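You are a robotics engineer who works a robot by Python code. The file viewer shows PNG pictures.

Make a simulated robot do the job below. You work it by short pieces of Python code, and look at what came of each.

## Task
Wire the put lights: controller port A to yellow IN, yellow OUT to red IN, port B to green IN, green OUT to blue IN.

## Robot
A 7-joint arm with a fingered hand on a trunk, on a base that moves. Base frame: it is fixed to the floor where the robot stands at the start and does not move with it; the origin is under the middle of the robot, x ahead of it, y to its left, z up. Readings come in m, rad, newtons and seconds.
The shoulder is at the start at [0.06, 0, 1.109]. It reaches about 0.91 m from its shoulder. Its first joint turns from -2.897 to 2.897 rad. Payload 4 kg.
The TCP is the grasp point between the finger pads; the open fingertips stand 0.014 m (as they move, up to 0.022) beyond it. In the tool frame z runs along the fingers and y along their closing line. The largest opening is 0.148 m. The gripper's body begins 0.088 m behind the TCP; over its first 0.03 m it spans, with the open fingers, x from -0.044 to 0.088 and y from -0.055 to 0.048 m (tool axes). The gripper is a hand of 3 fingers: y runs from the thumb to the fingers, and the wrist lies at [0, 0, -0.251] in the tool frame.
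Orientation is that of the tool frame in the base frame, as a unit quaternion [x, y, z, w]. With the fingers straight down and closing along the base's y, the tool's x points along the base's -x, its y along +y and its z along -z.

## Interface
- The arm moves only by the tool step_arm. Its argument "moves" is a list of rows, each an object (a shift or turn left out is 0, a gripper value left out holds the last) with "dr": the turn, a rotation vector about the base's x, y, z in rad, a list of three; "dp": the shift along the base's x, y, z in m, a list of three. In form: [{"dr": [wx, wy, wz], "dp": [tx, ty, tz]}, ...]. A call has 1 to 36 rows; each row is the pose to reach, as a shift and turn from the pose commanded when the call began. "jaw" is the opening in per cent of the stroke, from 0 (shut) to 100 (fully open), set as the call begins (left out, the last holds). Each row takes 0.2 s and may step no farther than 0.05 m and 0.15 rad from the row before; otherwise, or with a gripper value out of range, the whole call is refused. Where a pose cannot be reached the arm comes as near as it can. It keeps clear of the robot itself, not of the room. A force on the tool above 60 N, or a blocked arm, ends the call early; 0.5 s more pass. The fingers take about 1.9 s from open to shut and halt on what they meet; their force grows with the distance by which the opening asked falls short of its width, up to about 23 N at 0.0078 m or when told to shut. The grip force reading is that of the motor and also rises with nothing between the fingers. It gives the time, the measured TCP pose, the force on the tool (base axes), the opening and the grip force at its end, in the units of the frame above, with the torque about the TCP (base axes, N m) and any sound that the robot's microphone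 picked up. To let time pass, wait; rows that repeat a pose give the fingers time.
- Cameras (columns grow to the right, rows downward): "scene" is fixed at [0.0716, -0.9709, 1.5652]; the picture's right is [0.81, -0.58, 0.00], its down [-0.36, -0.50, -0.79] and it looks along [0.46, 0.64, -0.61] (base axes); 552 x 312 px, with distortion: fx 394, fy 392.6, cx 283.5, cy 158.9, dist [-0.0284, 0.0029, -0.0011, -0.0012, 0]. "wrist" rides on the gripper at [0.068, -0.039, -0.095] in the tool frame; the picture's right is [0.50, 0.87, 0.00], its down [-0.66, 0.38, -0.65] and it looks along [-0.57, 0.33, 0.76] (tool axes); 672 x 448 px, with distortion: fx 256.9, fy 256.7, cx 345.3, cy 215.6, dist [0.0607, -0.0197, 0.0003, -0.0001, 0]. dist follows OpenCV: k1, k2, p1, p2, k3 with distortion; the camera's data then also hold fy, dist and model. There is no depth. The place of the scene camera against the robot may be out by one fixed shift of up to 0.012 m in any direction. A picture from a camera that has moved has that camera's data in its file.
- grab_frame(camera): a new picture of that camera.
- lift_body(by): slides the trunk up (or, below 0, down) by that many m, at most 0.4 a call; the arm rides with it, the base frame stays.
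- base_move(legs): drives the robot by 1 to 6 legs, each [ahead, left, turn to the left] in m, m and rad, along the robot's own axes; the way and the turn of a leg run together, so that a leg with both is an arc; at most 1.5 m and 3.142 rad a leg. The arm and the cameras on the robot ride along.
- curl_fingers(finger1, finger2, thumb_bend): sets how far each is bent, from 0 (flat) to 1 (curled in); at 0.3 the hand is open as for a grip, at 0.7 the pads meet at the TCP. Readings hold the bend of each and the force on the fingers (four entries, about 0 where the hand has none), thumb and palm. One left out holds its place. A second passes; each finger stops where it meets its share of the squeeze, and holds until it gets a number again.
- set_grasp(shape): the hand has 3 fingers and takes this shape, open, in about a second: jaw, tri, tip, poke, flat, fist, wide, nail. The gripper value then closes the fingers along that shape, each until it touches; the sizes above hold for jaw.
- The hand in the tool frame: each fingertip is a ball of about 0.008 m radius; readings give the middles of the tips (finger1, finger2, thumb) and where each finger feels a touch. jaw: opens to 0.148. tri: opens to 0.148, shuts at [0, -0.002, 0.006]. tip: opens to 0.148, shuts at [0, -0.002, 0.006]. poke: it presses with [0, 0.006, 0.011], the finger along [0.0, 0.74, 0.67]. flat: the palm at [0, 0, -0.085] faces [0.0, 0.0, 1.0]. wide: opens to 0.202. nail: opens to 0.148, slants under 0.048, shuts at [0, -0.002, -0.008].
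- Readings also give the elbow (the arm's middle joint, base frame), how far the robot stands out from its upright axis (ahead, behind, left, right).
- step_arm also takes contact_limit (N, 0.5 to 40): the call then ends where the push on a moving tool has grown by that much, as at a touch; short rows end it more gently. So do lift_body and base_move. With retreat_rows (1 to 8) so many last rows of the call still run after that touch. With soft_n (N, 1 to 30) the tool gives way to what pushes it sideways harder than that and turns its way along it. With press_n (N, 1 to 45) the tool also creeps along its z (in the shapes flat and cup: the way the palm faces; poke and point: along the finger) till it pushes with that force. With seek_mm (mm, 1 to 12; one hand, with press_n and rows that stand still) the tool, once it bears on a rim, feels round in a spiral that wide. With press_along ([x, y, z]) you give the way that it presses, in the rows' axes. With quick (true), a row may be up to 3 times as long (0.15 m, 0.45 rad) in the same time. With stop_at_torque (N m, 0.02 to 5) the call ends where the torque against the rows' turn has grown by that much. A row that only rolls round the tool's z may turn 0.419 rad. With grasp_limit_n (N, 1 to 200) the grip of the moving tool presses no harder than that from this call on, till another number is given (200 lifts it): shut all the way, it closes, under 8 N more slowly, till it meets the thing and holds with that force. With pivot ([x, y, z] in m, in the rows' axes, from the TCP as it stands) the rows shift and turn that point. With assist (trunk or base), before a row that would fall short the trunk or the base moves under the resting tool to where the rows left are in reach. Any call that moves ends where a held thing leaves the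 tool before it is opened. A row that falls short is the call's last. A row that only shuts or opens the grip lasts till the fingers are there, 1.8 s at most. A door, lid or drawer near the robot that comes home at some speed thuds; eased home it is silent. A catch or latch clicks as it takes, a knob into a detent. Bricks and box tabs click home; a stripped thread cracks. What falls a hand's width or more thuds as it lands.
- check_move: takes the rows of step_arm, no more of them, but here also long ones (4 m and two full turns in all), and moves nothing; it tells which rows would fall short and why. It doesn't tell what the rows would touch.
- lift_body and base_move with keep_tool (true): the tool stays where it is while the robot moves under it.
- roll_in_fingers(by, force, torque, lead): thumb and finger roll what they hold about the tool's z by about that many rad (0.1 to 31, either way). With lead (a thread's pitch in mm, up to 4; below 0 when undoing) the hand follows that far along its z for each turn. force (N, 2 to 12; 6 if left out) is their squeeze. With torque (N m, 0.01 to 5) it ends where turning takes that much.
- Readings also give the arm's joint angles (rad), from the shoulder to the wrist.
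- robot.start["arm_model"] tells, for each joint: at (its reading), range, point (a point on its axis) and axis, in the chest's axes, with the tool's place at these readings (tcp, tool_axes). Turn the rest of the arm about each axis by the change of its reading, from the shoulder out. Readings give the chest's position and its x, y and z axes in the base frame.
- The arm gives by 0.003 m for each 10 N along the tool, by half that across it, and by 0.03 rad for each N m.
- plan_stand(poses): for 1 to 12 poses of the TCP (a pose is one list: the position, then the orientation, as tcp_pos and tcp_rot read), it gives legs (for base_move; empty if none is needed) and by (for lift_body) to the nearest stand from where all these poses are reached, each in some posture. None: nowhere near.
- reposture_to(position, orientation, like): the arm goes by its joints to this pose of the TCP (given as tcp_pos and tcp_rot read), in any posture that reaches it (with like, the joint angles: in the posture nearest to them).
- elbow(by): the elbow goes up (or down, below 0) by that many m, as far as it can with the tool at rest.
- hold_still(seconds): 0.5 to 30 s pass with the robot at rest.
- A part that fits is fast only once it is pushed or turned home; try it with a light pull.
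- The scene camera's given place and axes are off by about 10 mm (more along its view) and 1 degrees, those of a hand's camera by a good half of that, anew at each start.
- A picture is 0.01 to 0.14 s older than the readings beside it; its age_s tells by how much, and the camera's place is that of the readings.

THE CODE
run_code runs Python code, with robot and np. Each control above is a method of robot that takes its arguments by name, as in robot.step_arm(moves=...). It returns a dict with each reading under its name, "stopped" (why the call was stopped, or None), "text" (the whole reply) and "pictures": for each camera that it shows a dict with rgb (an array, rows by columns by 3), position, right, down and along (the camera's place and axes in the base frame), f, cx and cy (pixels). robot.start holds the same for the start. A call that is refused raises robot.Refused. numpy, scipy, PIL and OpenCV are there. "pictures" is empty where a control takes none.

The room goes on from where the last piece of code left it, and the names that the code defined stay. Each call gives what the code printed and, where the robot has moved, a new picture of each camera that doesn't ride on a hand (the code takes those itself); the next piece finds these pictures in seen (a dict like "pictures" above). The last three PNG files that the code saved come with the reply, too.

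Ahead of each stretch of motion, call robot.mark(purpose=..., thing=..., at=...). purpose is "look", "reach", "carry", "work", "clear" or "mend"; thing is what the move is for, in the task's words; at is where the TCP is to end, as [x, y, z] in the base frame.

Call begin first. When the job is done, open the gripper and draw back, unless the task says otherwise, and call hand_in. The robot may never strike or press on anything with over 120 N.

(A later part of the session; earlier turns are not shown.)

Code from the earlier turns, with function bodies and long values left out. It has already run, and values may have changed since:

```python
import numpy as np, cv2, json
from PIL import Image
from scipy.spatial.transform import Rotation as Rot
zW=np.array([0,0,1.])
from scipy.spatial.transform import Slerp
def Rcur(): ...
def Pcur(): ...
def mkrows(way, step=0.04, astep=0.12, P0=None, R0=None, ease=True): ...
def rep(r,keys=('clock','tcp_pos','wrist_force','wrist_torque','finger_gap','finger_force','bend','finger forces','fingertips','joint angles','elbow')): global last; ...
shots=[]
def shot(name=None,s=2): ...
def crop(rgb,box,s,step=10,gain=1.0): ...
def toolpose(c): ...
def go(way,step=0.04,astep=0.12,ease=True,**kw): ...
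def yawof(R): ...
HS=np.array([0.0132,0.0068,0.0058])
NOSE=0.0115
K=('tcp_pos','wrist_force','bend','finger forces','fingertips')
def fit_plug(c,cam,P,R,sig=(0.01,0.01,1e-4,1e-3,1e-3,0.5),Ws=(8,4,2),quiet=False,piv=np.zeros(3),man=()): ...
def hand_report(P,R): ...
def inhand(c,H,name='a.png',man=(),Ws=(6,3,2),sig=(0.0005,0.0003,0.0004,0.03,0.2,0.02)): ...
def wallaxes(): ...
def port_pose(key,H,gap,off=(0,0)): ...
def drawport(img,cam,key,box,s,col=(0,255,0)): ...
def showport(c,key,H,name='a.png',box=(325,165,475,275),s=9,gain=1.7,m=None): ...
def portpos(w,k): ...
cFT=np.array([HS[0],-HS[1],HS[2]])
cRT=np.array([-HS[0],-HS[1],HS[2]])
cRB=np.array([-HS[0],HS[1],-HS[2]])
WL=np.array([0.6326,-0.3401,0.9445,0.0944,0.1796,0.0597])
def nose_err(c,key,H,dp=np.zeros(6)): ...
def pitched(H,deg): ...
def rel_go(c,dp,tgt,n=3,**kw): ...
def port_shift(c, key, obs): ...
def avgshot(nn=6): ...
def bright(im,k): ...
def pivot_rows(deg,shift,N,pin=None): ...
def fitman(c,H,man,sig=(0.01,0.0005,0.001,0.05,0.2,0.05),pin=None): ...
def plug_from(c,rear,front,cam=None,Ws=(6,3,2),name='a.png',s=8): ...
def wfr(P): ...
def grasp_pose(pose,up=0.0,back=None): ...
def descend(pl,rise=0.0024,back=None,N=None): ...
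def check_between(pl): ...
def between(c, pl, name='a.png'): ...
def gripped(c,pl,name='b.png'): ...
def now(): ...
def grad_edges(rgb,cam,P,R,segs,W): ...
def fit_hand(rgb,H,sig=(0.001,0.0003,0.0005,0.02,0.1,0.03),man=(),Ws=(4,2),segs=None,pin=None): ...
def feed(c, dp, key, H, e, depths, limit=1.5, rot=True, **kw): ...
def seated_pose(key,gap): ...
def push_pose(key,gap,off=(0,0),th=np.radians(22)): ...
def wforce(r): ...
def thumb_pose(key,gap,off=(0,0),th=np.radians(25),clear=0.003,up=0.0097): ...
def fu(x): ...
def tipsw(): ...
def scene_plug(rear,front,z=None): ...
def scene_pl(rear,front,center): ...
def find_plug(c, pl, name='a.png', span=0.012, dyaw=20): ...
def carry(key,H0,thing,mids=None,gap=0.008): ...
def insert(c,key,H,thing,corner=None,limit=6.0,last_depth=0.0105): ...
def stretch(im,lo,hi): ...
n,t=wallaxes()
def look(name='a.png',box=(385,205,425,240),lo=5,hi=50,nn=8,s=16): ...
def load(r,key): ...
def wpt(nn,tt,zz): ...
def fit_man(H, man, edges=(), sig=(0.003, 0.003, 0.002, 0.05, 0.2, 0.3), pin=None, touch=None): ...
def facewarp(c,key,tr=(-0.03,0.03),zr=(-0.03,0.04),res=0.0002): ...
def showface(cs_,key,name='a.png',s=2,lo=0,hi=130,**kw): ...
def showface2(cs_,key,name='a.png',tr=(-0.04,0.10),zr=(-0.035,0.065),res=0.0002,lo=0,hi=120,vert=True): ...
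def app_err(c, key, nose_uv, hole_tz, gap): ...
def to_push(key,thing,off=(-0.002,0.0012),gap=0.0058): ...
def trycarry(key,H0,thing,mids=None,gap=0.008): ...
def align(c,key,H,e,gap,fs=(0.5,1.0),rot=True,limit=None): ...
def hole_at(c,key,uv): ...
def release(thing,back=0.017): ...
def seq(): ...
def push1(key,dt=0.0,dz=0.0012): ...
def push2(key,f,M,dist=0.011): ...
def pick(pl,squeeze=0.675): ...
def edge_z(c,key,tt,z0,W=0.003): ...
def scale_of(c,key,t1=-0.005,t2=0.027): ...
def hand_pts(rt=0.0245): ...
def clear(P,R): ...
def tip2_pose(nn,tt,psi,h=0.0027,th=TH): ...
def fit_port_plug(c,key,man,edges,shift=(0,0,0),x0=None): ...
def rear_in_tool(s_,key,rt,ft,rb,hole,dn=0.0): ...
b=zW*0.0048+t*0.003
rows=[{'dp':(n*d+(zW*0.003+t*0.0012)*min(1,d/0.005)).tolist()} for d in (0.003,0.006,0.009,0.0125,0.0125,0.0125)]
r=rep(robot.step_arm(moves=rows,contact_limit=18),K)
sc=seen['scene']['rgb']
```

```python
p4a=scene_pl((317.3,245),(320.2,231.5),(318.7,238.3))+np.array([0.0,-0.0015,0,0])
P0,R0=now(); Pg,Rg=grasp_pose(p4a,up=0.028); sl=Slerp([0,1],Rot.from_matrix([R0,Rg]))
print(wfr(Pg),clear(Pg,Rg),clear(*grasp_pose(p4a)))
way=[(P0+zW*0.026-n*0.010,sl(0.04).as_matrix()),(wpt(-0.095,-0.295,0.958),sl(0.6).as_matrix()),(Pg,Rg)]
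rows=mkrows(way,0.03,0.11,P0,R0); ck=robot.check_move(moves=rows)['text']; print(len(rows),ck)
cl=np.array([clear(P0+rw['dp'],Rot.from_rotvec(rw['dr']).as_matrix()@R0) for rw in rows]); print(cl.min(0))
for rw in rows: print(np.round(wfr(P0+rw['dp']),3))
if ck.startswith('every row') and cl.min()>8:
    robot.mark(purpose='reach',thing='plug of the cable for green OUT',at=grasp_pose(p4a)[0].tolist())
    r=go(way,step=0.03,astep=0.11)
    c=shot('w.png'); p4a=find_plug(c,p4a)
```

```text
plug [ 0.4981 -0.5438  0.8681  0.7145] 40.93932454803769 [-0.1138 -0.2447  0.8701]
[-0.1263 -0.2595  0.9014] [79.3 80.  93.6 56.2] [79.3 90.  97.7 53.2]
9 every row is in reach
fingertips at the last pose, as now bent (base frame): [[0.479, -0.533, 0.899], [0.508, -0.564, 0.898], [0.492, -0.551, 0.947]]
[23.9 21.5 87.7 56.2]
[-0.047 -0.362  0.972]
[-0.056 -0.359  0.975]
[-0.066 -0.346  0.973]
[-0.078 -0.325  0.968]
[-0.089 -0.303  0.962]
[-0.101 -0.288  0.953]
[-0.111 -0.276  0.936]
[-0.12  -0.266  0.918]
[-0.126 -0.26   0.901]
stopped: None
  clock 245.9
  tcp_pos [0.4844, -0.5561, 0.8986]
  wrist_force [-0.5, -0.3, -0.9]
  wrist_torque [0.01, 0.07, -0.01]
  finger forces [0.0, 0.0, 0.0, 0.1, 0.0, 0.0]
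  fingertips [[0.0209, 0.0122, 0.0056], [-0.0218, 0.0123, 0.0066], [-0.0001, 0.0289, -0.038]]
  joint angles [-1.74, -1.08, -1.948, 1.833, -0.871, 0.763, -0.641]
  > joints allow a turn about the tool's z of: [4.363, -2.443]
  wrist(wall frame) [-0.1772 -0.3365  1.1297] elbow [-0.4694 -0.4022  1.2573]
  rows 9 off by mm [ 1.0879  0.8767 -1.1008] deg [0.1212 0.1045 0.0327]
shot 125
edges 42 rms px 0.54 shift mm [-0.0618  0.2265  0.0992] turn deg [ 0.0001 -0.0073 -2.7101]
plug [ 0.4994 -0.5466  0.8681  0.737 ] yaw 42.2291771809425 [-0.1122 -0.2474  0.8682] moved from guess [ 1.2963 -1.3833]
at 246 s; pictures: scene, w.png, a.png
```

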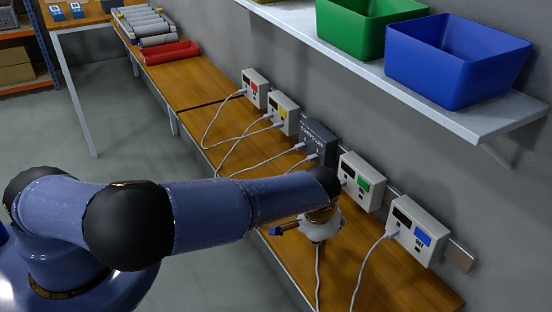

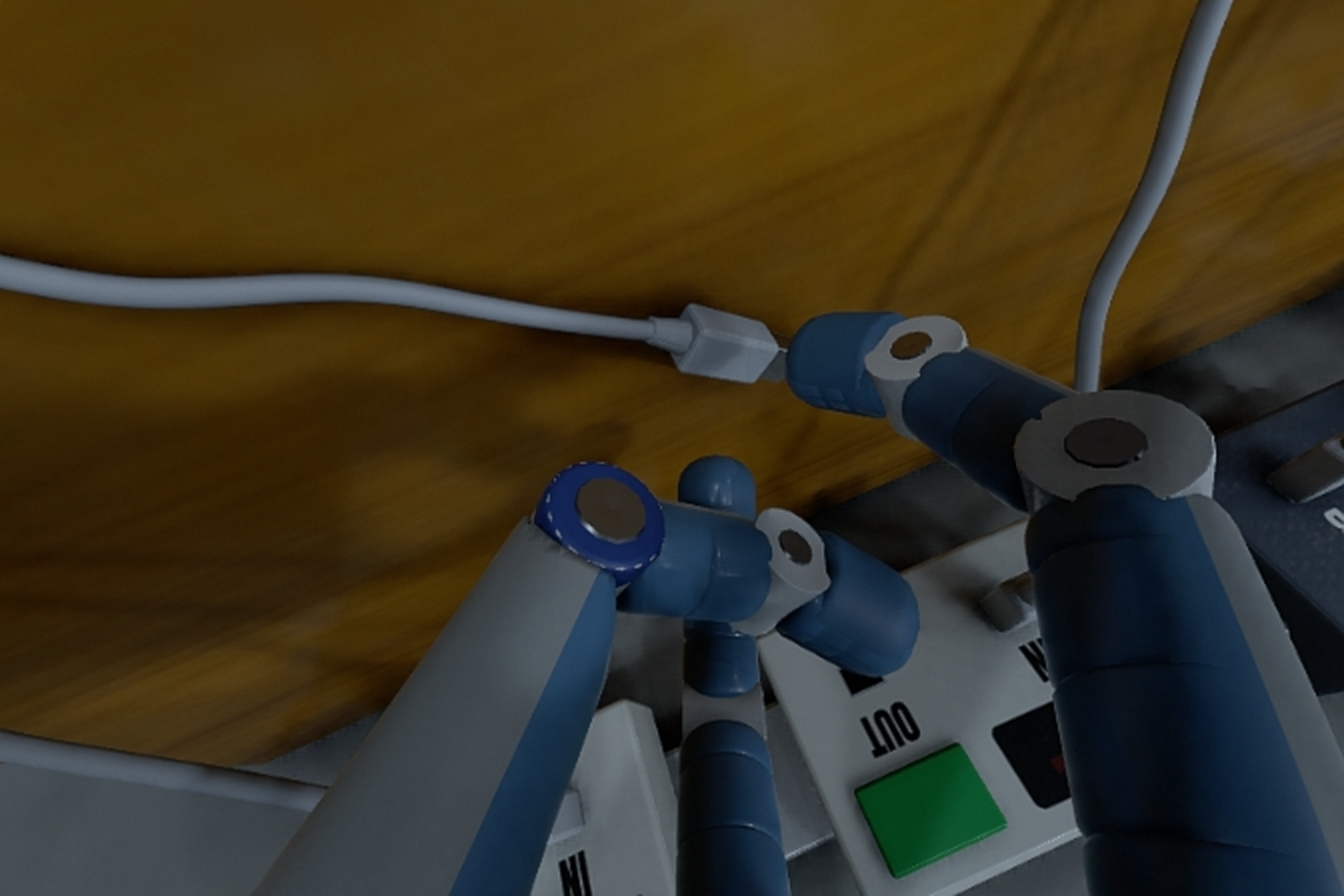

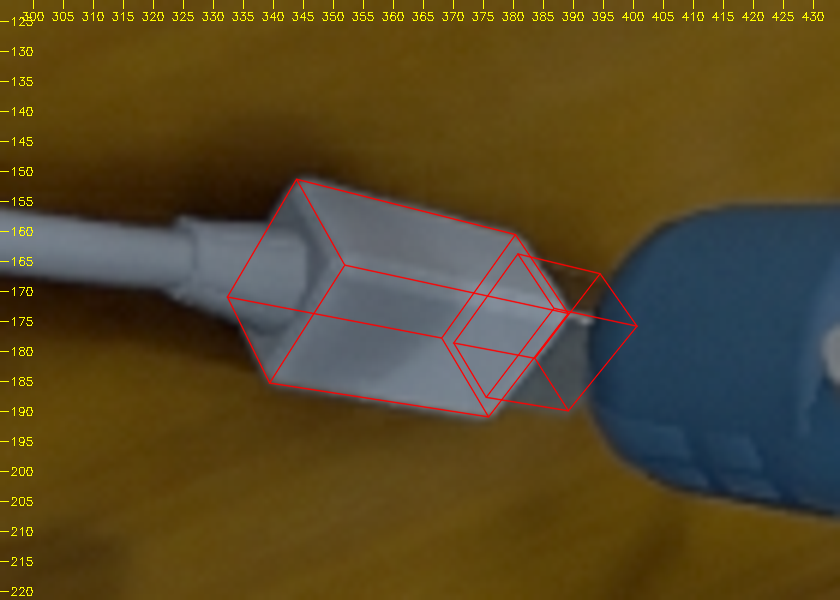

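```python
H0=pick(p4a)
```

```text
stopped: None
  tcp_pos [0.4832, -0.5605, 0.8735]
  wrist_force [0.0, -0.8, -0.2]
  bend [0.61, 0.61, 1.0]
  finger forces [0.0, 0.1, 0.1, 0.0, 0.0, 0.0]
  fingertips [[0.0219, 0.0141, 0.0055], [-0.0212, 0.0125, 0.0058], [-0.0001, 0.0289, -0.038]]
  > joints allow a turn about the tool's z of: [4.363, -2.443]
  > a touch in row 7; it went on from row 12
  wrist(wall frame) [-0.1761 -0.3402  1.1028] elbow [-0.463  -0.4073  1.241 ]
at [ 0.4847 -0.5599  0.8744] off grasp mm [-1.0932 -0.8161  0.9483]
shot 126
edges 37 rms px 0.14 shift mm [-0.8987  1.1272  0.2802] turn deg [-0.007  -0.2146 -0.5388]
in hand: centre [0.0014 0.0149 0.0119] pinch in plug [-0.0096 -0.0015  0.0023] roll,pitch,yaw deg [ 0.072  -0.1457 -0.6523]
off [-1.0088  1.0744  0.    ]
stopped: None
  tcp_pos [0.4833, -0.5603, 0.874]
  wrist_force [0.6, -0.3, 1.9]
  bend [0.67, 0.66, 1.0]
  finger forces [7.7, 8.2, 0.0, 0.0, 0.1, 0.0]
  fingertips [[0.0126, 0.0059, 0.0062], [-0.0133, 0.006, 0.0067], [-0.0001, 0.0289, -0.038]]
  > mean force: [0.35, 0.4, 1.13]
  > touch: [[0.0083, 0.0058, 0.0072], [-0.01, 0.0052, 0.0081], -]
  wrist(wall frame) [-0.1764 -0.3406  1.1031] elbow [-0.4636 -0.4073  1.2411]
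shot 127
res [ 0.4  0.5  0.5  0.4 -0.1 -0.1 -0.2 -0.  -0.  -0.   0.1  0.1 -0.1 -0.1 -0.1 -0.1  0.  -0.2 -0.6 -0.4  0.1 -0.1 -0.   0.5  0.6  0.4]
in hand: centre [0.0006 0.0124 0.0114] pinch in plug [-0.0071 -0.0002  0.0028] roll,pitch,yaw deg [0.0664 0.0686 2.9851]
nose corner px [412.3626 220.6875]
at 250 s; pictures: scene, a.png
```

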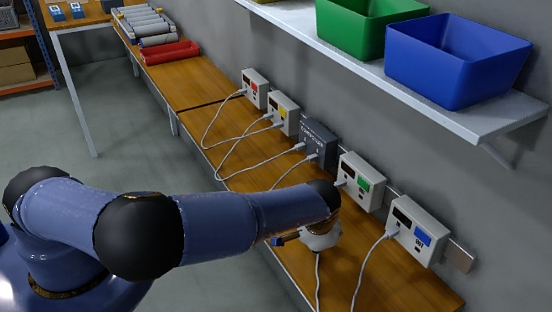

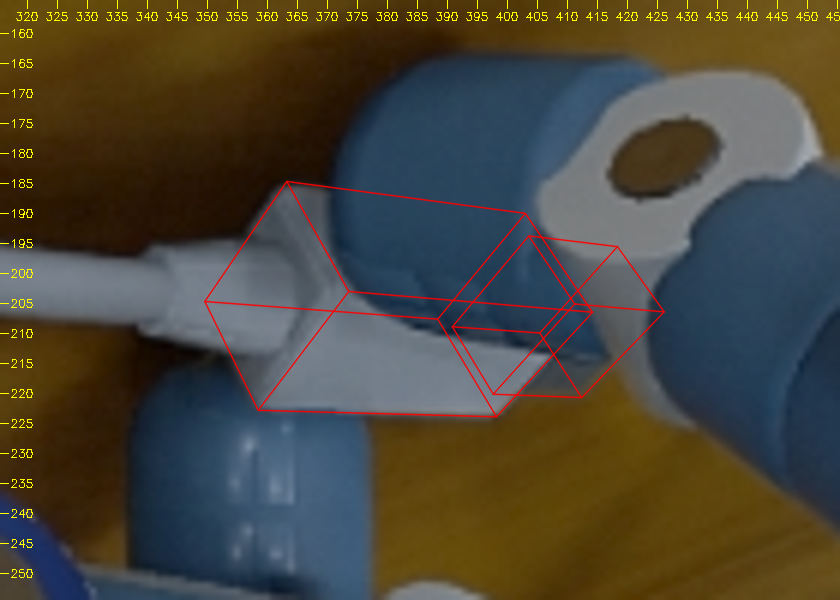

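```python
P0,R0=now()
mids=[(P0+zW*0.016+n*0.002,0.05),(wpt(-0.095,-0.25,0.94),0.7)]
Hn=pitched((H0[0]+H0[1]@np.array([0.0015,0,0.001]),H0[1]),4.5); Pp,Rp=port_pose('gOUT',Hn,0.008); sl=Slerp([0,1],Rot.from_matrix([R0,Rp]))
rows=mkrows([(p,sl(f).as_matrix()) for p,f in mids]+[(Pp,Rp)],0.024,0.11,P0,R0)
cl=np.array([clear(P0+rw['dp'],Rot.from_rotvec(rw['dr']).as_matrix()@R0) for rw in rows]); print(cl.min(0))
if cl.min()>8:
    c,H,im=trycarry('gOUT',H0,'plug to green OUT',mids=mids); c['avg']=im
    showface([c],'gOUT',name='b.png',tr=(-0.036,0.024))
```

```text
[21.3 23.3 13.2 19.3]
9 every row is in reach
fingertips at the last pose, as now bent (base frame): [[0.572, -0.533, 0.946], [0.568, -0.559, 0.945], [0.577, -0.546, 0.995]]
stopped: None
  clock 252.5
  tcp_pos [0.5623, -0.544, 0.9515]
  wrist_force [-0.2, -0.1, -0.1]
  wrist_torque [-0.05, 0.0, 0.02]
  finger forces [7.7, 7.8, 0.0, 0.0, 0.0, 0.0]
  fingertips [[0.0131, 0.0058, 0.0069], [-0.0134, 0.0048, 0.0058], [-0.0001, 0.0289, -0.038]]
  joint angles [-2.164, -0.777, -2.232, 1.714, -0.89, 0.702, 0.457]
  > touch: [[0.0073, 0.0047, 0.0061], [-0.0076, 0.0046, 0.0062], -]
  > joints allow a turn about the tool's z of: [2.793, -3.665]
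  wrist(wall frame) [-0.115  -0.2358  1.1873] elbow [-0.3993 -0.2943  1.3346]
  rows 9 off by mm [0.5103 0.6004 2.2574] deg [-0.1017  0.0507  0.0383]
shot 128
frame diff 6.366011639030612
res [ 0.2  0.3  0.3  0.3 -0.  -0.1 -0.1 -0.  -0.1 -0.1  0.1 -0.1 -0.   0.2  0.6  0.5]
in hand: centre [0.0005 0.0112 0.0107] pinch in plug [-0.0058 -0.0002  0.0025] roll,pitch,yaw deg [0.0471 0.4904 3.3455]
nose corner px [410.9067 220.5009]
nose - port (n,t,z) mm [-11.0724   1.0414  -1.1114]  plug roll,pitch,yaw deg [-0.0623  4.9647  0.3445]
at 252 s; pictures: scene, w.png, a.png, b.png
```

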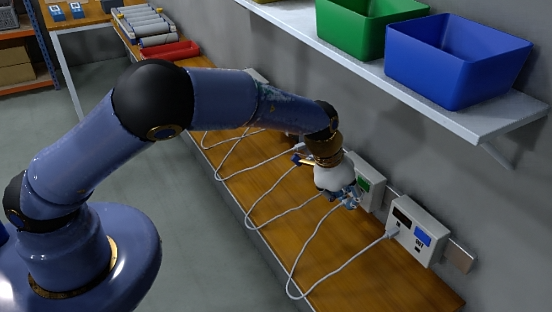

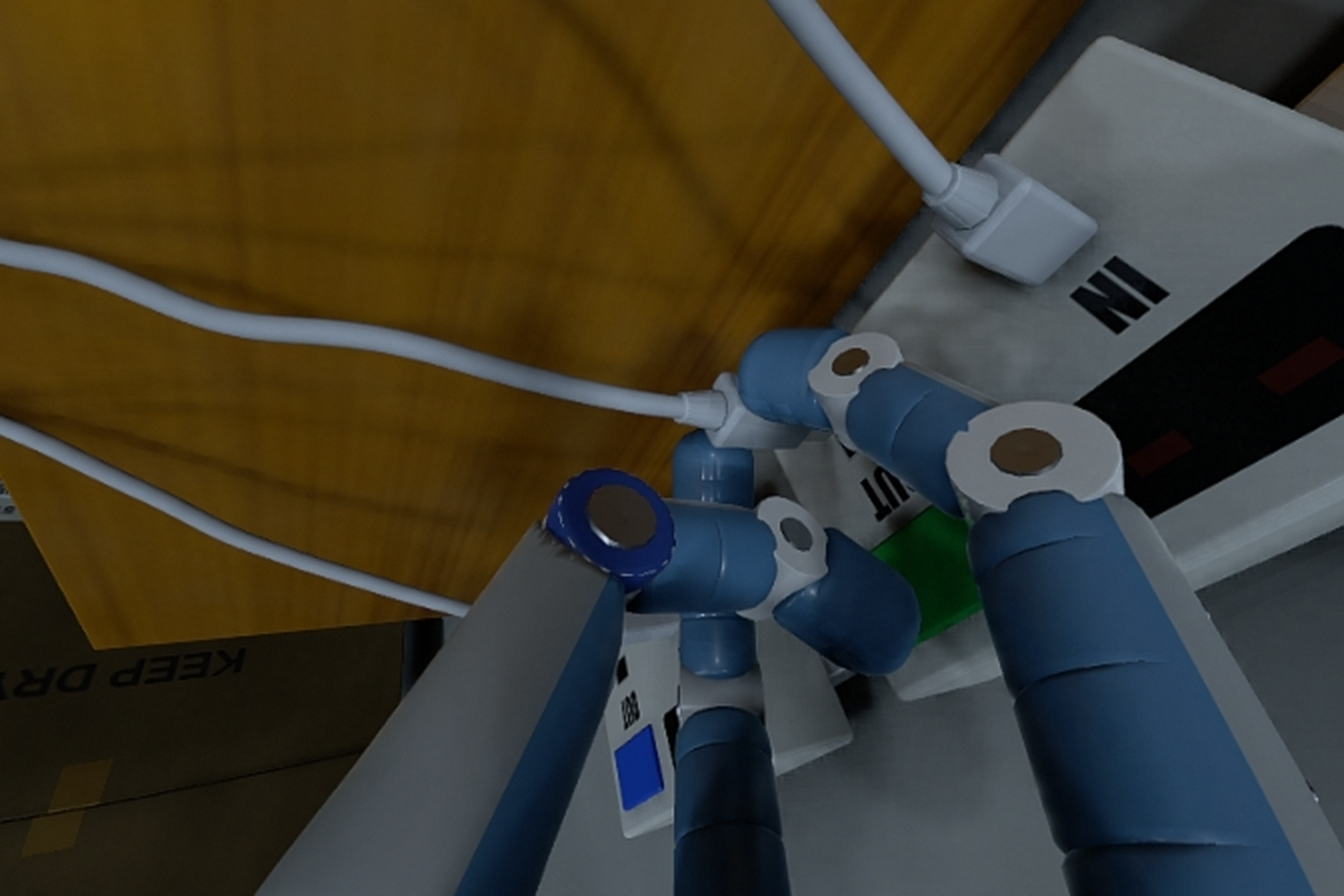

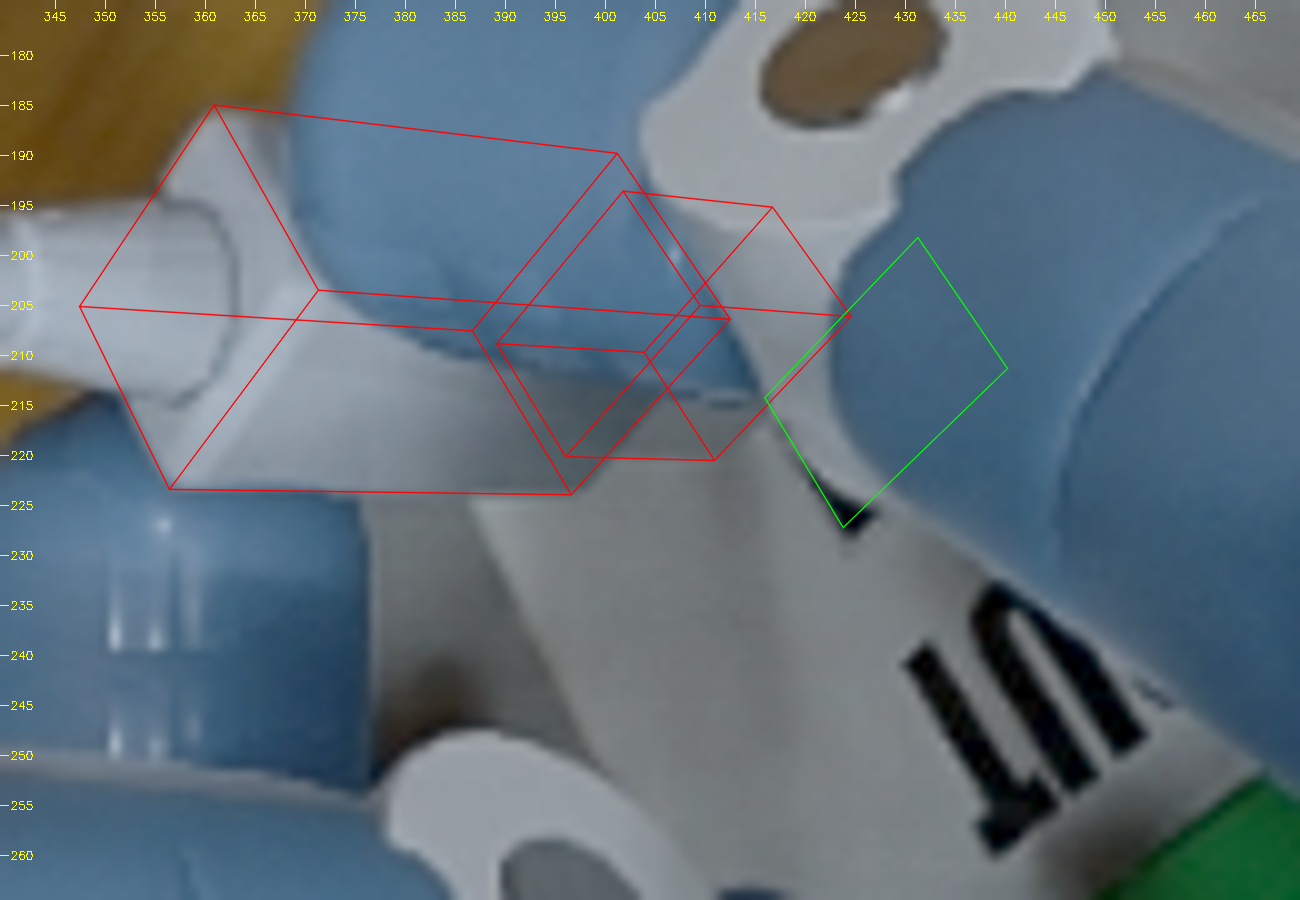

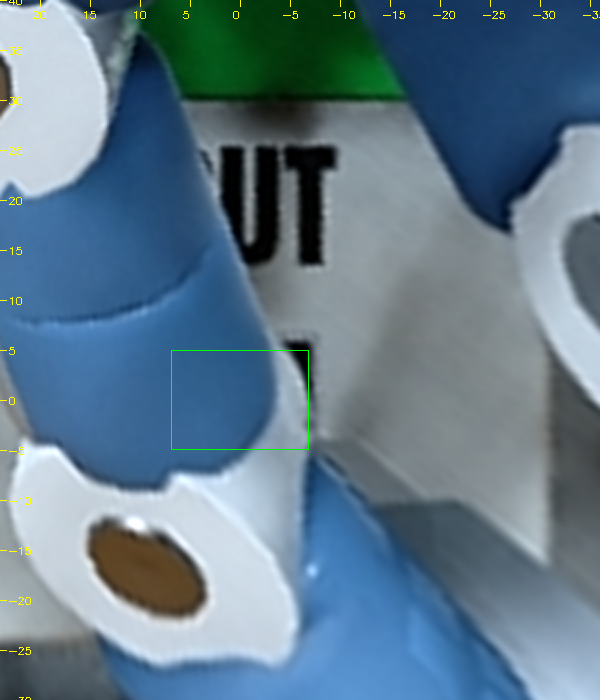

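```python
a_,b_=edge_z(c,'gOUT',0.055,0.030),edge_z(c,'gOUT',0.040,-0.025); print(a_,b_,a_-b_)
e=app_err(c,'gOUT',(411,220.8),hole_at(c,'gOUT',(424.4,228.6)),11.3)
align(c,'gOUT',H,e,0.0028,fs=(0.45,0.85,1.0))
c=look(box=(385,205,430,240),lo=3,hi=70,s=14); nose_err(c,'gOUT',H)
a_,b_=edge_z(c,'gOUT',0.055,0.030),edge_z(c,'gOUT',0.040,-0.025); print(a_,b_,a_-b_)
showface([c],'gOUT',name='b.png',tr=(-0.025,0.01),zr=(-0.012,0.027),s=5,lo=0,hi=60)
```

```text
30.900000000000002 -23.85 54.75
hole corner [-6.961   5.8748]
apparent [ -5.1709 -10.1253] slope [0.6814 0.6835] gap 11.3 -> error t,z [ 1.8789 -1.9019]
stopped: None
  tcp_pos [0.5691, -0.5462, 0.9482]
  wrist_force [1.5, 0.0, -0.2]
  bend [0.67, 0.67, 1.0]
  finger forces [7.8, 7.8, 0.0, 0.0, 0.1, 0.0]
  fingertips [[0.0131, 0.0058, 0.0069], [-0.0134, 0.0048, 0.0058], [-0.0001, 0.0289, -0.038]]
  > touch: [[0.0072, 0.0051, 0.006], [-0.0084, 0.005, 0.0058], -]
  > joints allow a turn about the tool's z of: [2.618, -3.665]
  wrist(wall frame) [-0.1268 -0.2359  1.1778] elbow [-0.404  -0.2954  1.3376]
  force n,t,z [ 1.5  0.1 -0.2]
shot 129
frame diff 3.469553837159864
nose - port (n,t,z) mm [-2.232   0.6992 -0.9765]  plug roll,pitch,yaw deg [ 0.1451  0.0847 -0.2307]
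30.4 -24.200000000000003 54.6
at 254 s; pictures: scene, a.png, b.png
```

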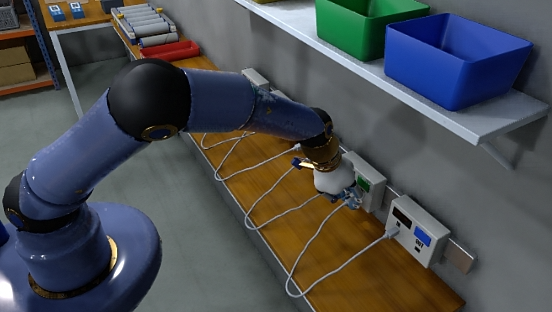

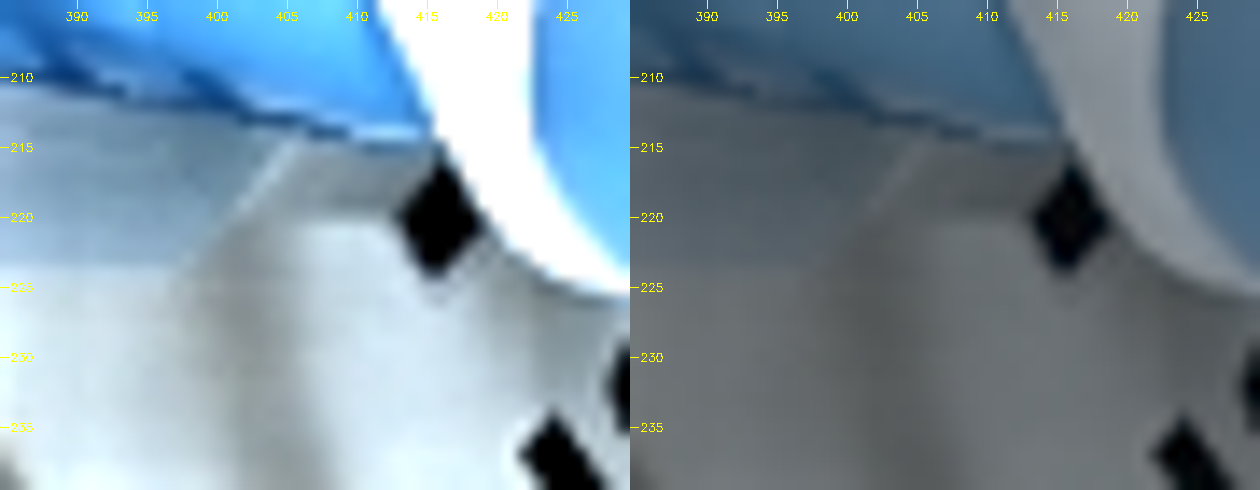

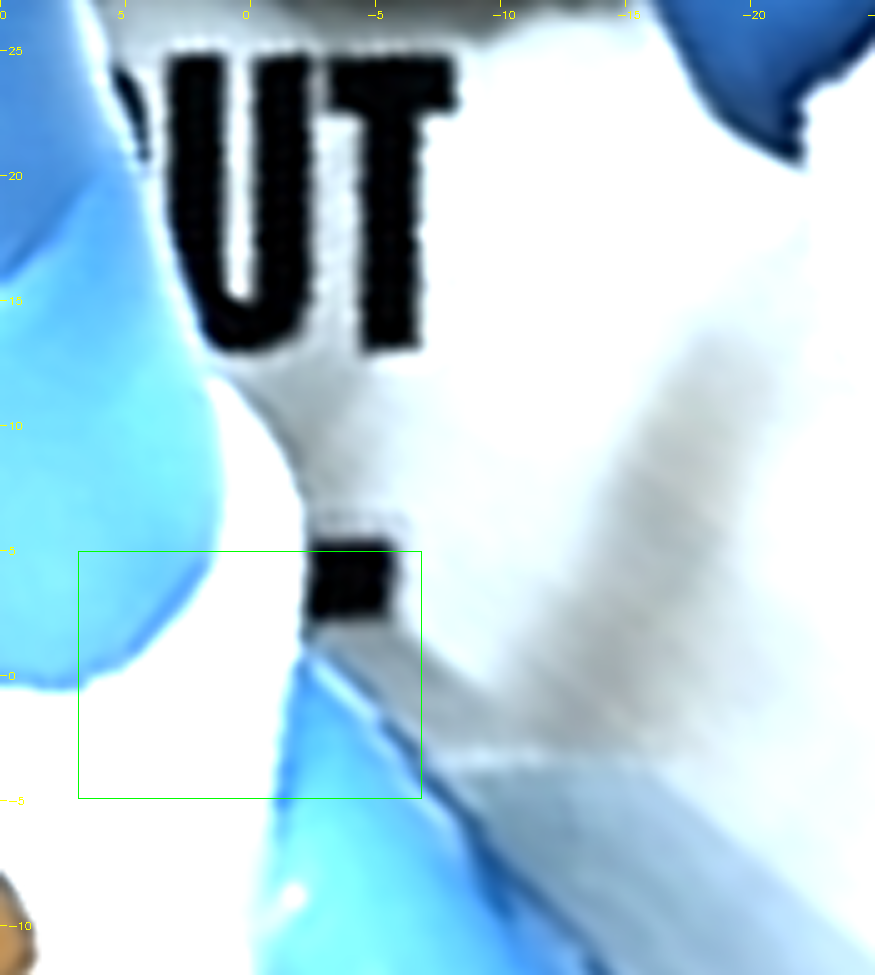

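```python
e=app_err(c,'gOUT',(412.6,220.0),(-5.7,5.4),3.0)
robot.mark(purpose='work',thing='plug into green OUT',at=(Pcur()+n*0.009).tolist())
b=-t*e[1]-zW*e[2]
rows=[{'dp':(b+n*d).tolist()} for d in (0.0008,0.0023,0.0038,0.0052,0.0066)]
r=rep(robot.step_arm(moves=rows,contact_limit=2.8),K); wforce(r)
c=look(box=(385,205,430,240),lo=3,hi=60,s=14); nose_err(c,'gOUT',H)
showface([c],'gOUT',name='b.png',tr=(-0.025,0.01),zr=(-0.012,0.027),s=5,lo=0,hi=70)
```

```text
apparent [ 0.1588 -3.1213] slope [0.6479 0.5679] gap 3.0 -> error t,z [ 1.4526 -0.9176]
stopped: None
  tcp_pos [0.5754, -0.5492, 0.9498]
  wrist_force [-2.4, -0.7, -1.1]
  bend [0.68, 0.67, 1.0]
  finger forces [7.9, 7.8, 0.1, 0.0, 0.1, 0.1]
  fingertips [[0.0123, 0.003, 0.0042], [-0.0134, 0.0048, 0.0058], [-0.0001, 0.0289, -0.038]]
  > touch: [[0.0073, 0.0033, 0.0052], [-0.0081, 0.0041, 0.0046], -]
  > joints allow a turn about the tool's z of: [2.618, -3.665]
  wrist(wall frame) [-0.1199 -0.2381  1.1782] elbow [-0.4    -0.2971  1.3332]
  force n,t,z [-2.3 -0.9 -1.1]
shot 130
frame diff 1.3005808443168934
nose - port (n,t,z) mm [ 3.6773 -2.6247 -1.254 ]  plug roll,pitch,yaw deg [ 0.0756  0.1709 -0.1695]
at 255 s; pictures: scene, a.png, b.png
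```

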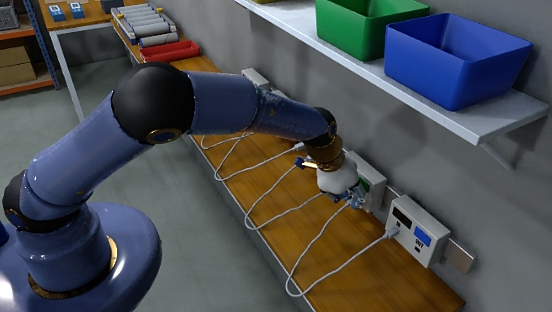

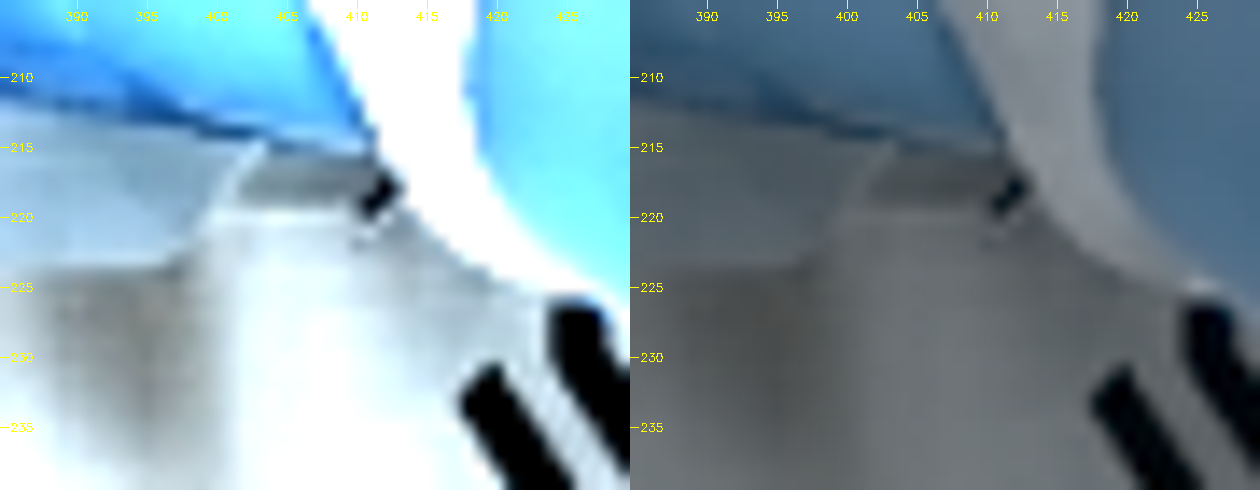

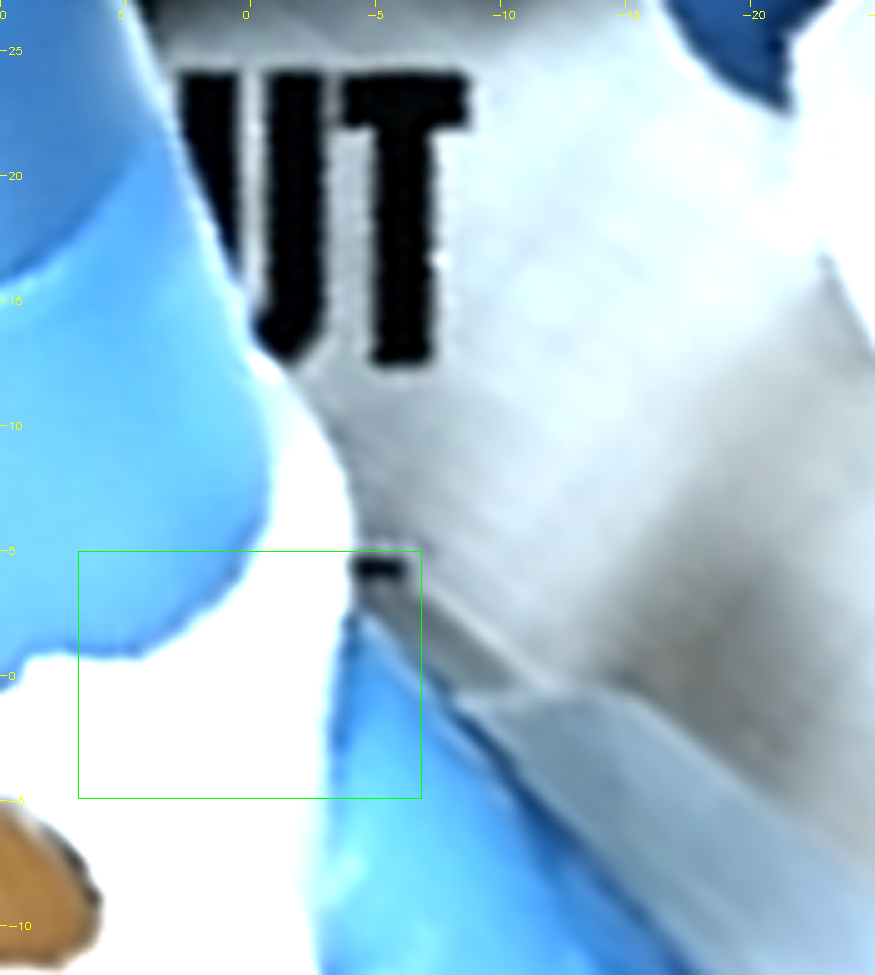

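```python
c=look(box=(380,205,425,240),lo=3,hi=60,s=14)
print(now())
```

```text
shot 131
frame diff 5.917619977678571
(array([ 0.5762, -0.5484,  0.9496]), array([[ 0.1559,  0.8999,  0.4073],
       [ 0.9878, -0.1421, -0.0643],
       [-0.    ,  0.4124, -0.911 ]]))
at 255 s; pictures: a.png
```

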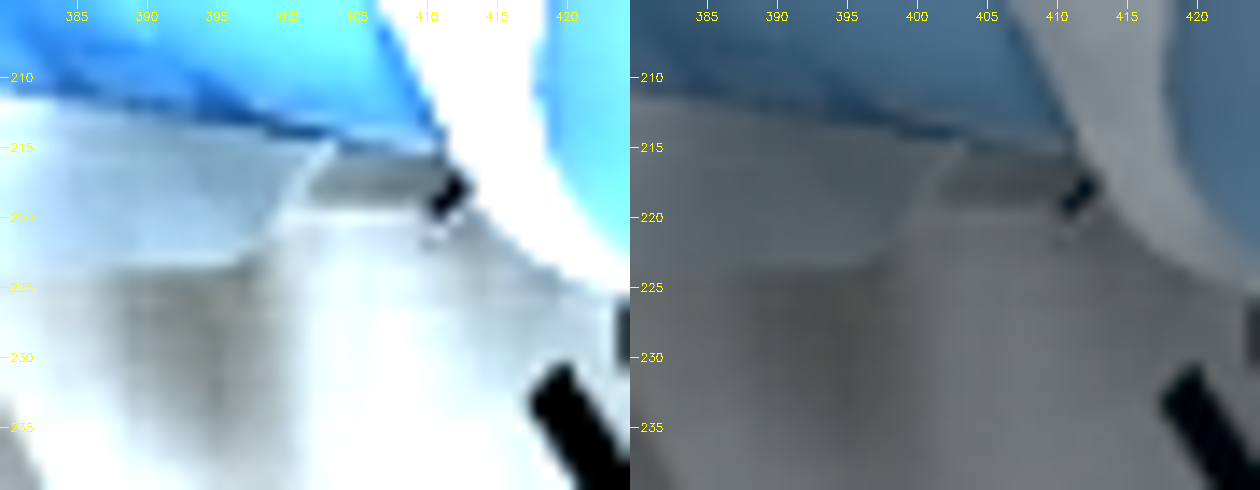

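```python
n,t=wallaxes()
robot.mark(purpose='work',thing='feed plug into green OUT',at=(Pcur()+n*0.006).tolist())
rows=[{'dp':(n*d+t*min(0.0012,d*0.6)).tolist()} for d in (0.0015,0.003,0.0045,0.006,0.007)]
r=rep(robot.step_arm(moves=rows,contact_limit=3.8),K); wforce(r); tipsw()
c=look(box=(380,205,425,240),lo=3,hi=60,s=14)
```

```text
stopped: None
  tcp_pos [0.5821, -0.5495, 0.9495]
  wrist_force [-6.1, 0.2, 0.7]
  bend [0.7, 0.67, 1.0]
  finger forces [8.4, 8.3, 0.0, 0.1, 0.0, 0.0]
  fingertips [[0.011, -0.0004, 0.0044], [-0.013, 0.0028, 0.0049], [-0.0001, 0.0289, -0.038]]
  > touch: [[0.0067, 0.0013, 0.0051], [-0.0084, 0.0019, 0.0058], -]
  > joints allow a turn about the tool's z of: [2.618, -3.665]
  wrist(wall frame) [-0.1136 -0.238   1.178 ] elbow [-0.3957 -0.2973  1.3292]
  force n,t,z [-6.1 -0.4  0.7]
tips mid [-0.0264 -0.2434  0.001 ]
shot 132
frame diff 4.078544633999433
at 256 s; pictures: scene, a.png
```

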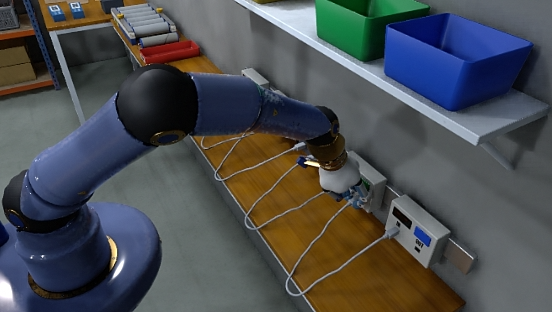

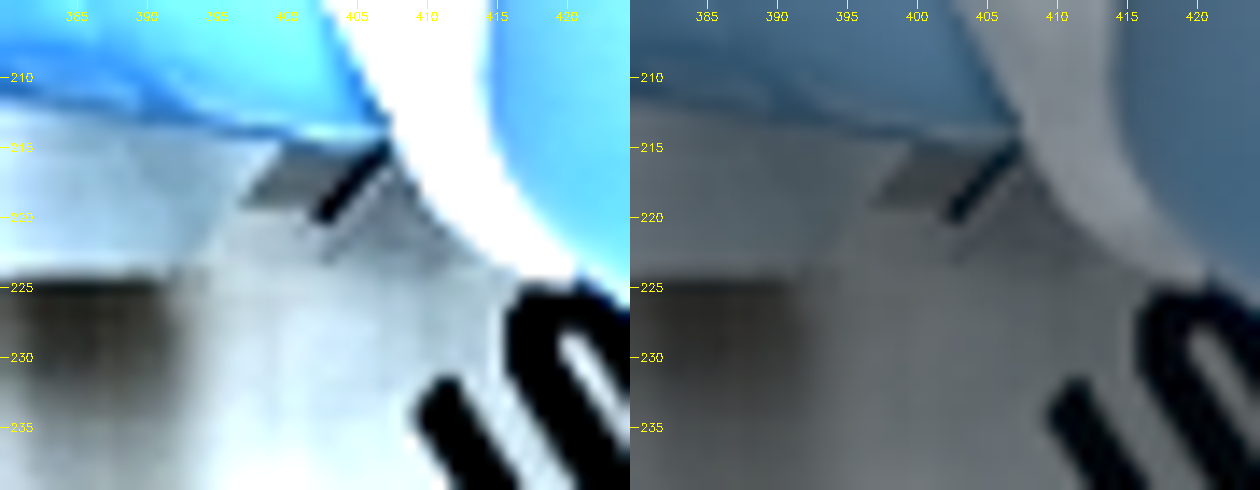

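```python
ids=[i for i in range(len(shots)) if isinstance(shots[i],dict) and 'avg' in shots[i]]
print(ids)
tiles=[]
for i in ids[-24:]:
    s_=shots[i]
    a=crop(stretch(s_['avg'],3,60),np.array((380,205,425,240)),5,step=100)
    a=np.ascontiguousarray(a)
    Pt,Rt=toolpose(s_); w=wfr(Pt)
    cv2.putText(a,'%d n%.1f t%.0f'%(i,w[0]*1000,w[1]*1000),(3,165),cv2.FONT_HERSHEY_SIMPLEX,0.45,(255,0,0),1)
    tiles.append(a)
while len(tiles)%6: tiles.append(np.zeros_like(tiles[0]))
Image.fromarray(np.vstack([np.hstack(tiles[i:i+6]) for i in range(0,len(tiles),6)])).save('a.png')
Image.fromarray(crop(c['avg'],np.array((320,160,460,260)),8,step=10,gain=1.7)).save('b.png')
```

```text
[58, 59, 60, 69, 70, 71, 72, 73, 80, 81, 82, 83, 84, 87, 91, 92, 93, 94, 95, 100, 101, 102, 103, 104, 105, 113, 114, 115, 116, 117, 118, 119, 120, 128, 129, 130, 131, 132]
at 256 s; pictures: a.png, b.png
```

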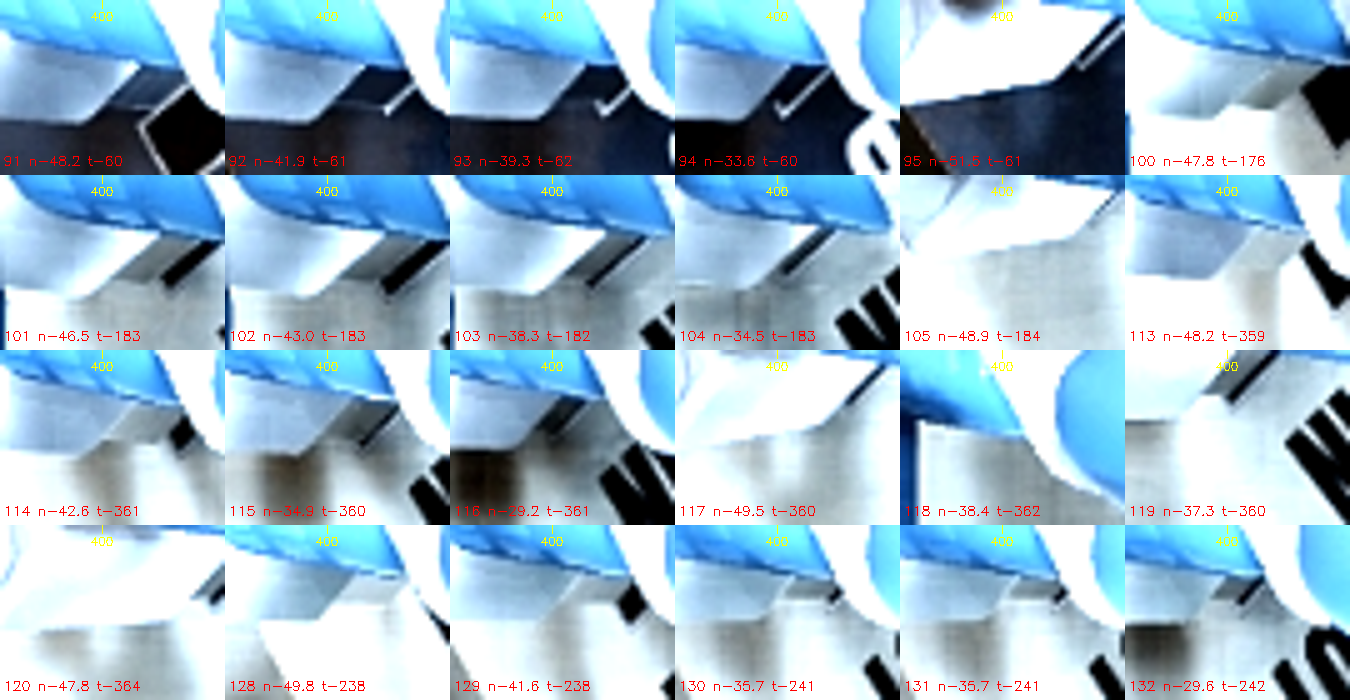

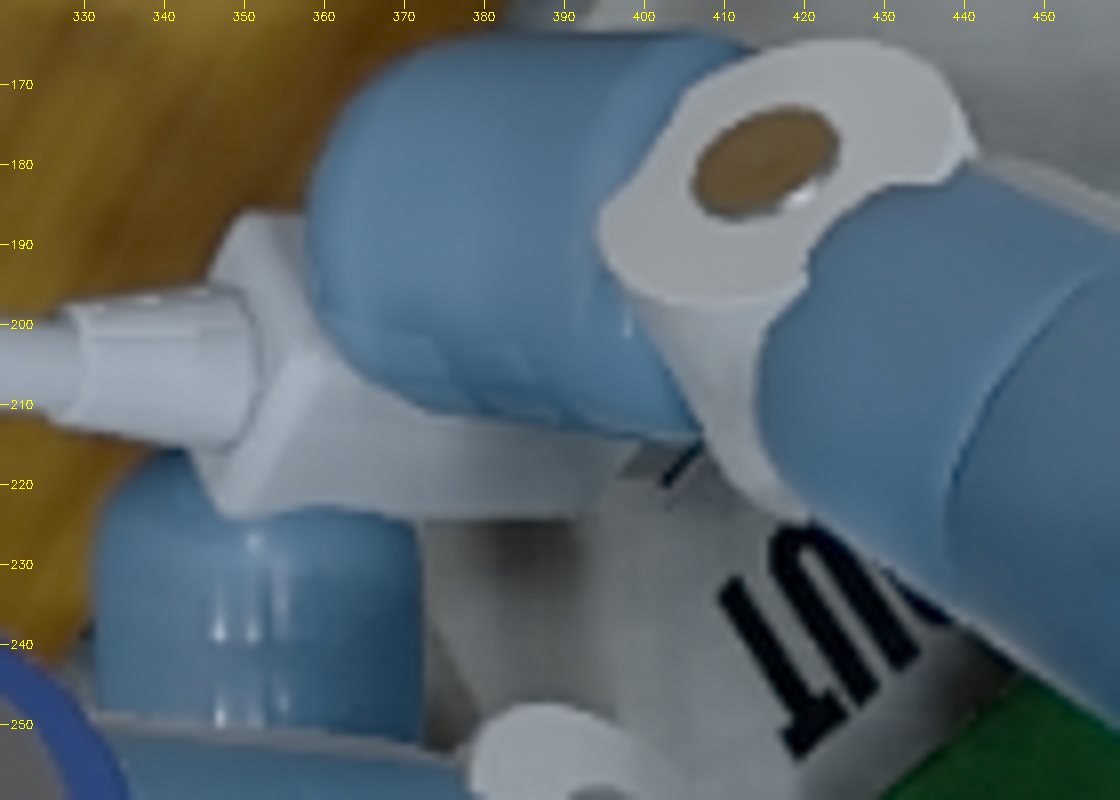

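```python
print(HS, [ (k,np.round(wfr(portpos(WL,k))*1000,1)) for k in ('A','B','gIN','gOUT')])
print(cRT,cFT,cRB)
print({k:r[k] for k in r if k not in('pictures','text')})
for i in (94,104,116,132):
    Pt,Rt=toolpose(shots[i]); print(i,np.round(wfr(Pt)*1000,1),np.degrees(np.arcsin(Rt[2,1])))
tiles=[crop(shots[i]['avg'],np.array((320,160,460,260)),4,step=20,gain=1.7) for i in (94,104,116,132)]
Image.fromarray(np.vstack([np.hstack(tiles[:2]),np.hstack(tiles[2:])])).save('a.png')
```

```text
[0.0132 0.0068 0.0058] [('A', array([  0.,   0., 945.])), ('B', array([  0. , -59.6, 945. ])), ('gIN', array([   0. , -179.6,  945. ])), ('gOUT', array([  -0. , -239.2,  945. ]))]
[-0.0132 -0.0068  0.0058] [ 0.0132 -0.0068  0.0058] [-0.0132  0.0068 -0.0058]
{'stopped': None, 'clock': 256.3, 'tcp_pos': [0.5821, -0.5495, 0.9495], 'tcp_rot': [0.743, 0.635, 0.136, 0.16], 'wrist_force': [-6.1, 0.2, 0.7], 'wrist_torque': [-0.04, 0.05, 0.0], 'finger_gap': 0.0369, 'finger_force': 8.4, 'shape': 'fingers', 'bend': [0.7, 0.67, 1.0], 'finger forces': [8.4, 8.3, 0.0, 0.1, 0.0, 0.0], 'fingertips': [[0.011, -0.0004, 0.0044], [-0.013, 0.0028, 0.0049], [-0.0001, 0.0289, -0.038]], 'touch': [[0.0067, 0.0013, 0.0051], [-0.0084, 0.0019, 0.0058], None], 'joint angles': [-2.168, -0.798, -2.241, 1.712, -0.979, 0.616, 0.531], 'elbow': [0.1953, -0.5653, 1.3266], "joints allow a turn about the tool's z of": [2.618, -3.665], 'trunk travel left (down, up)': [-0.545, 0.045], 'robot x, y, heading': [-0.0299, -0.3678, -0.002], 'stands out': [0.64, 0.304, 0.311, 0.313], 'chest position': [-0.0347, -0.3685, 1.1101], 'chest axes': [[1.0, 0.0006, 0.0005], [-0.0006, 1.0, 0.0], [-0.0005, 0.0, 1.0]]}
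94 [-33.6 -60.1 950. ] 21.709879639876593
104 [ -34.5 -182.9  947.2] 25.49666305370442
116 [ -29.2 -361.   951.8] 20.43788032159744
132 [ -29.6 -242.   949.2] 24.35507624343363
at 256 s; pictures: a.png
```

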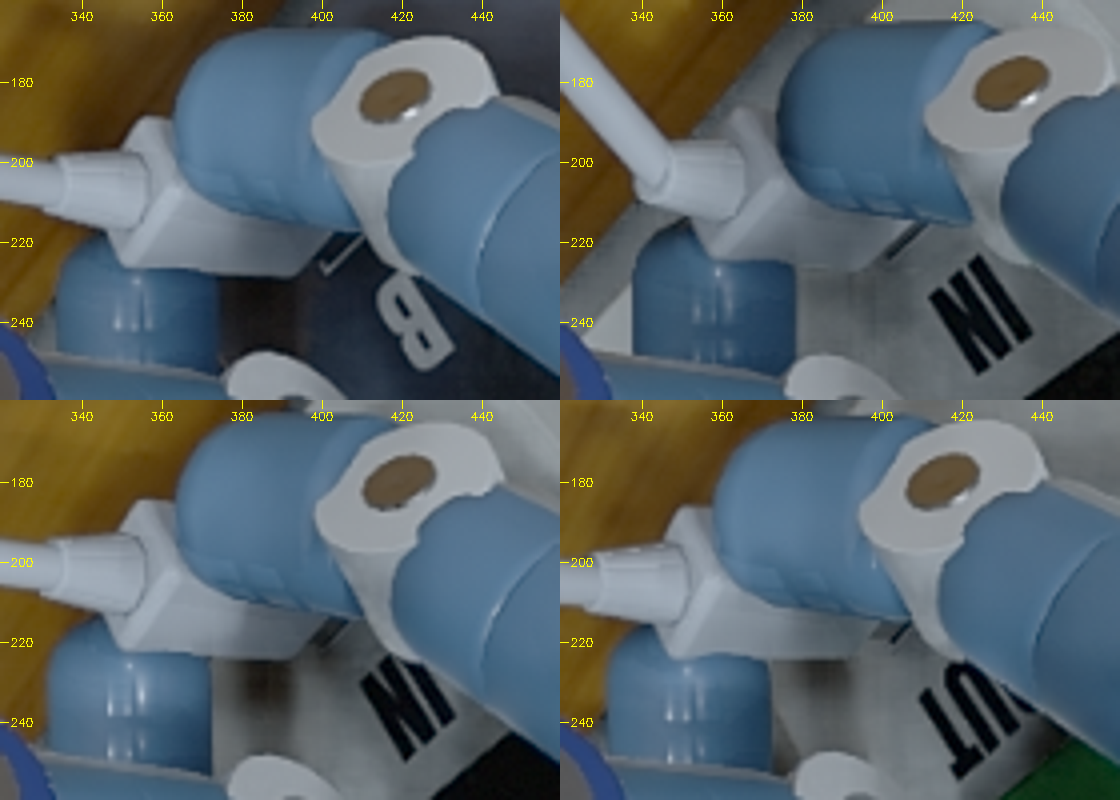

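```python
a=crop(stretch(shots[132]['avg'],15,110),np.array((335,178,415,232)),16,step=5)
Image.fromarray(a).save('a.png')
a=crop(stretch(shots[116]['avg'],15,110),np.array((335,178,415,232)),16,step=5)
Image.fromarray(a).save('b.png')
print(NOSE)
for i,uv in ((129,(409.3,221.5)),(130,(410.7,220.3)),(132,(402.3,220.3))):
    hole_at(shots[i],'gOUT',uv)
```

```text
0.0115
hole corner [-7.887   1.4098]
hole corner [-6.1054  4.6724]
hole corner [-7.1249  4.8579]
at 256 s; pictures: a.png, b.png
```

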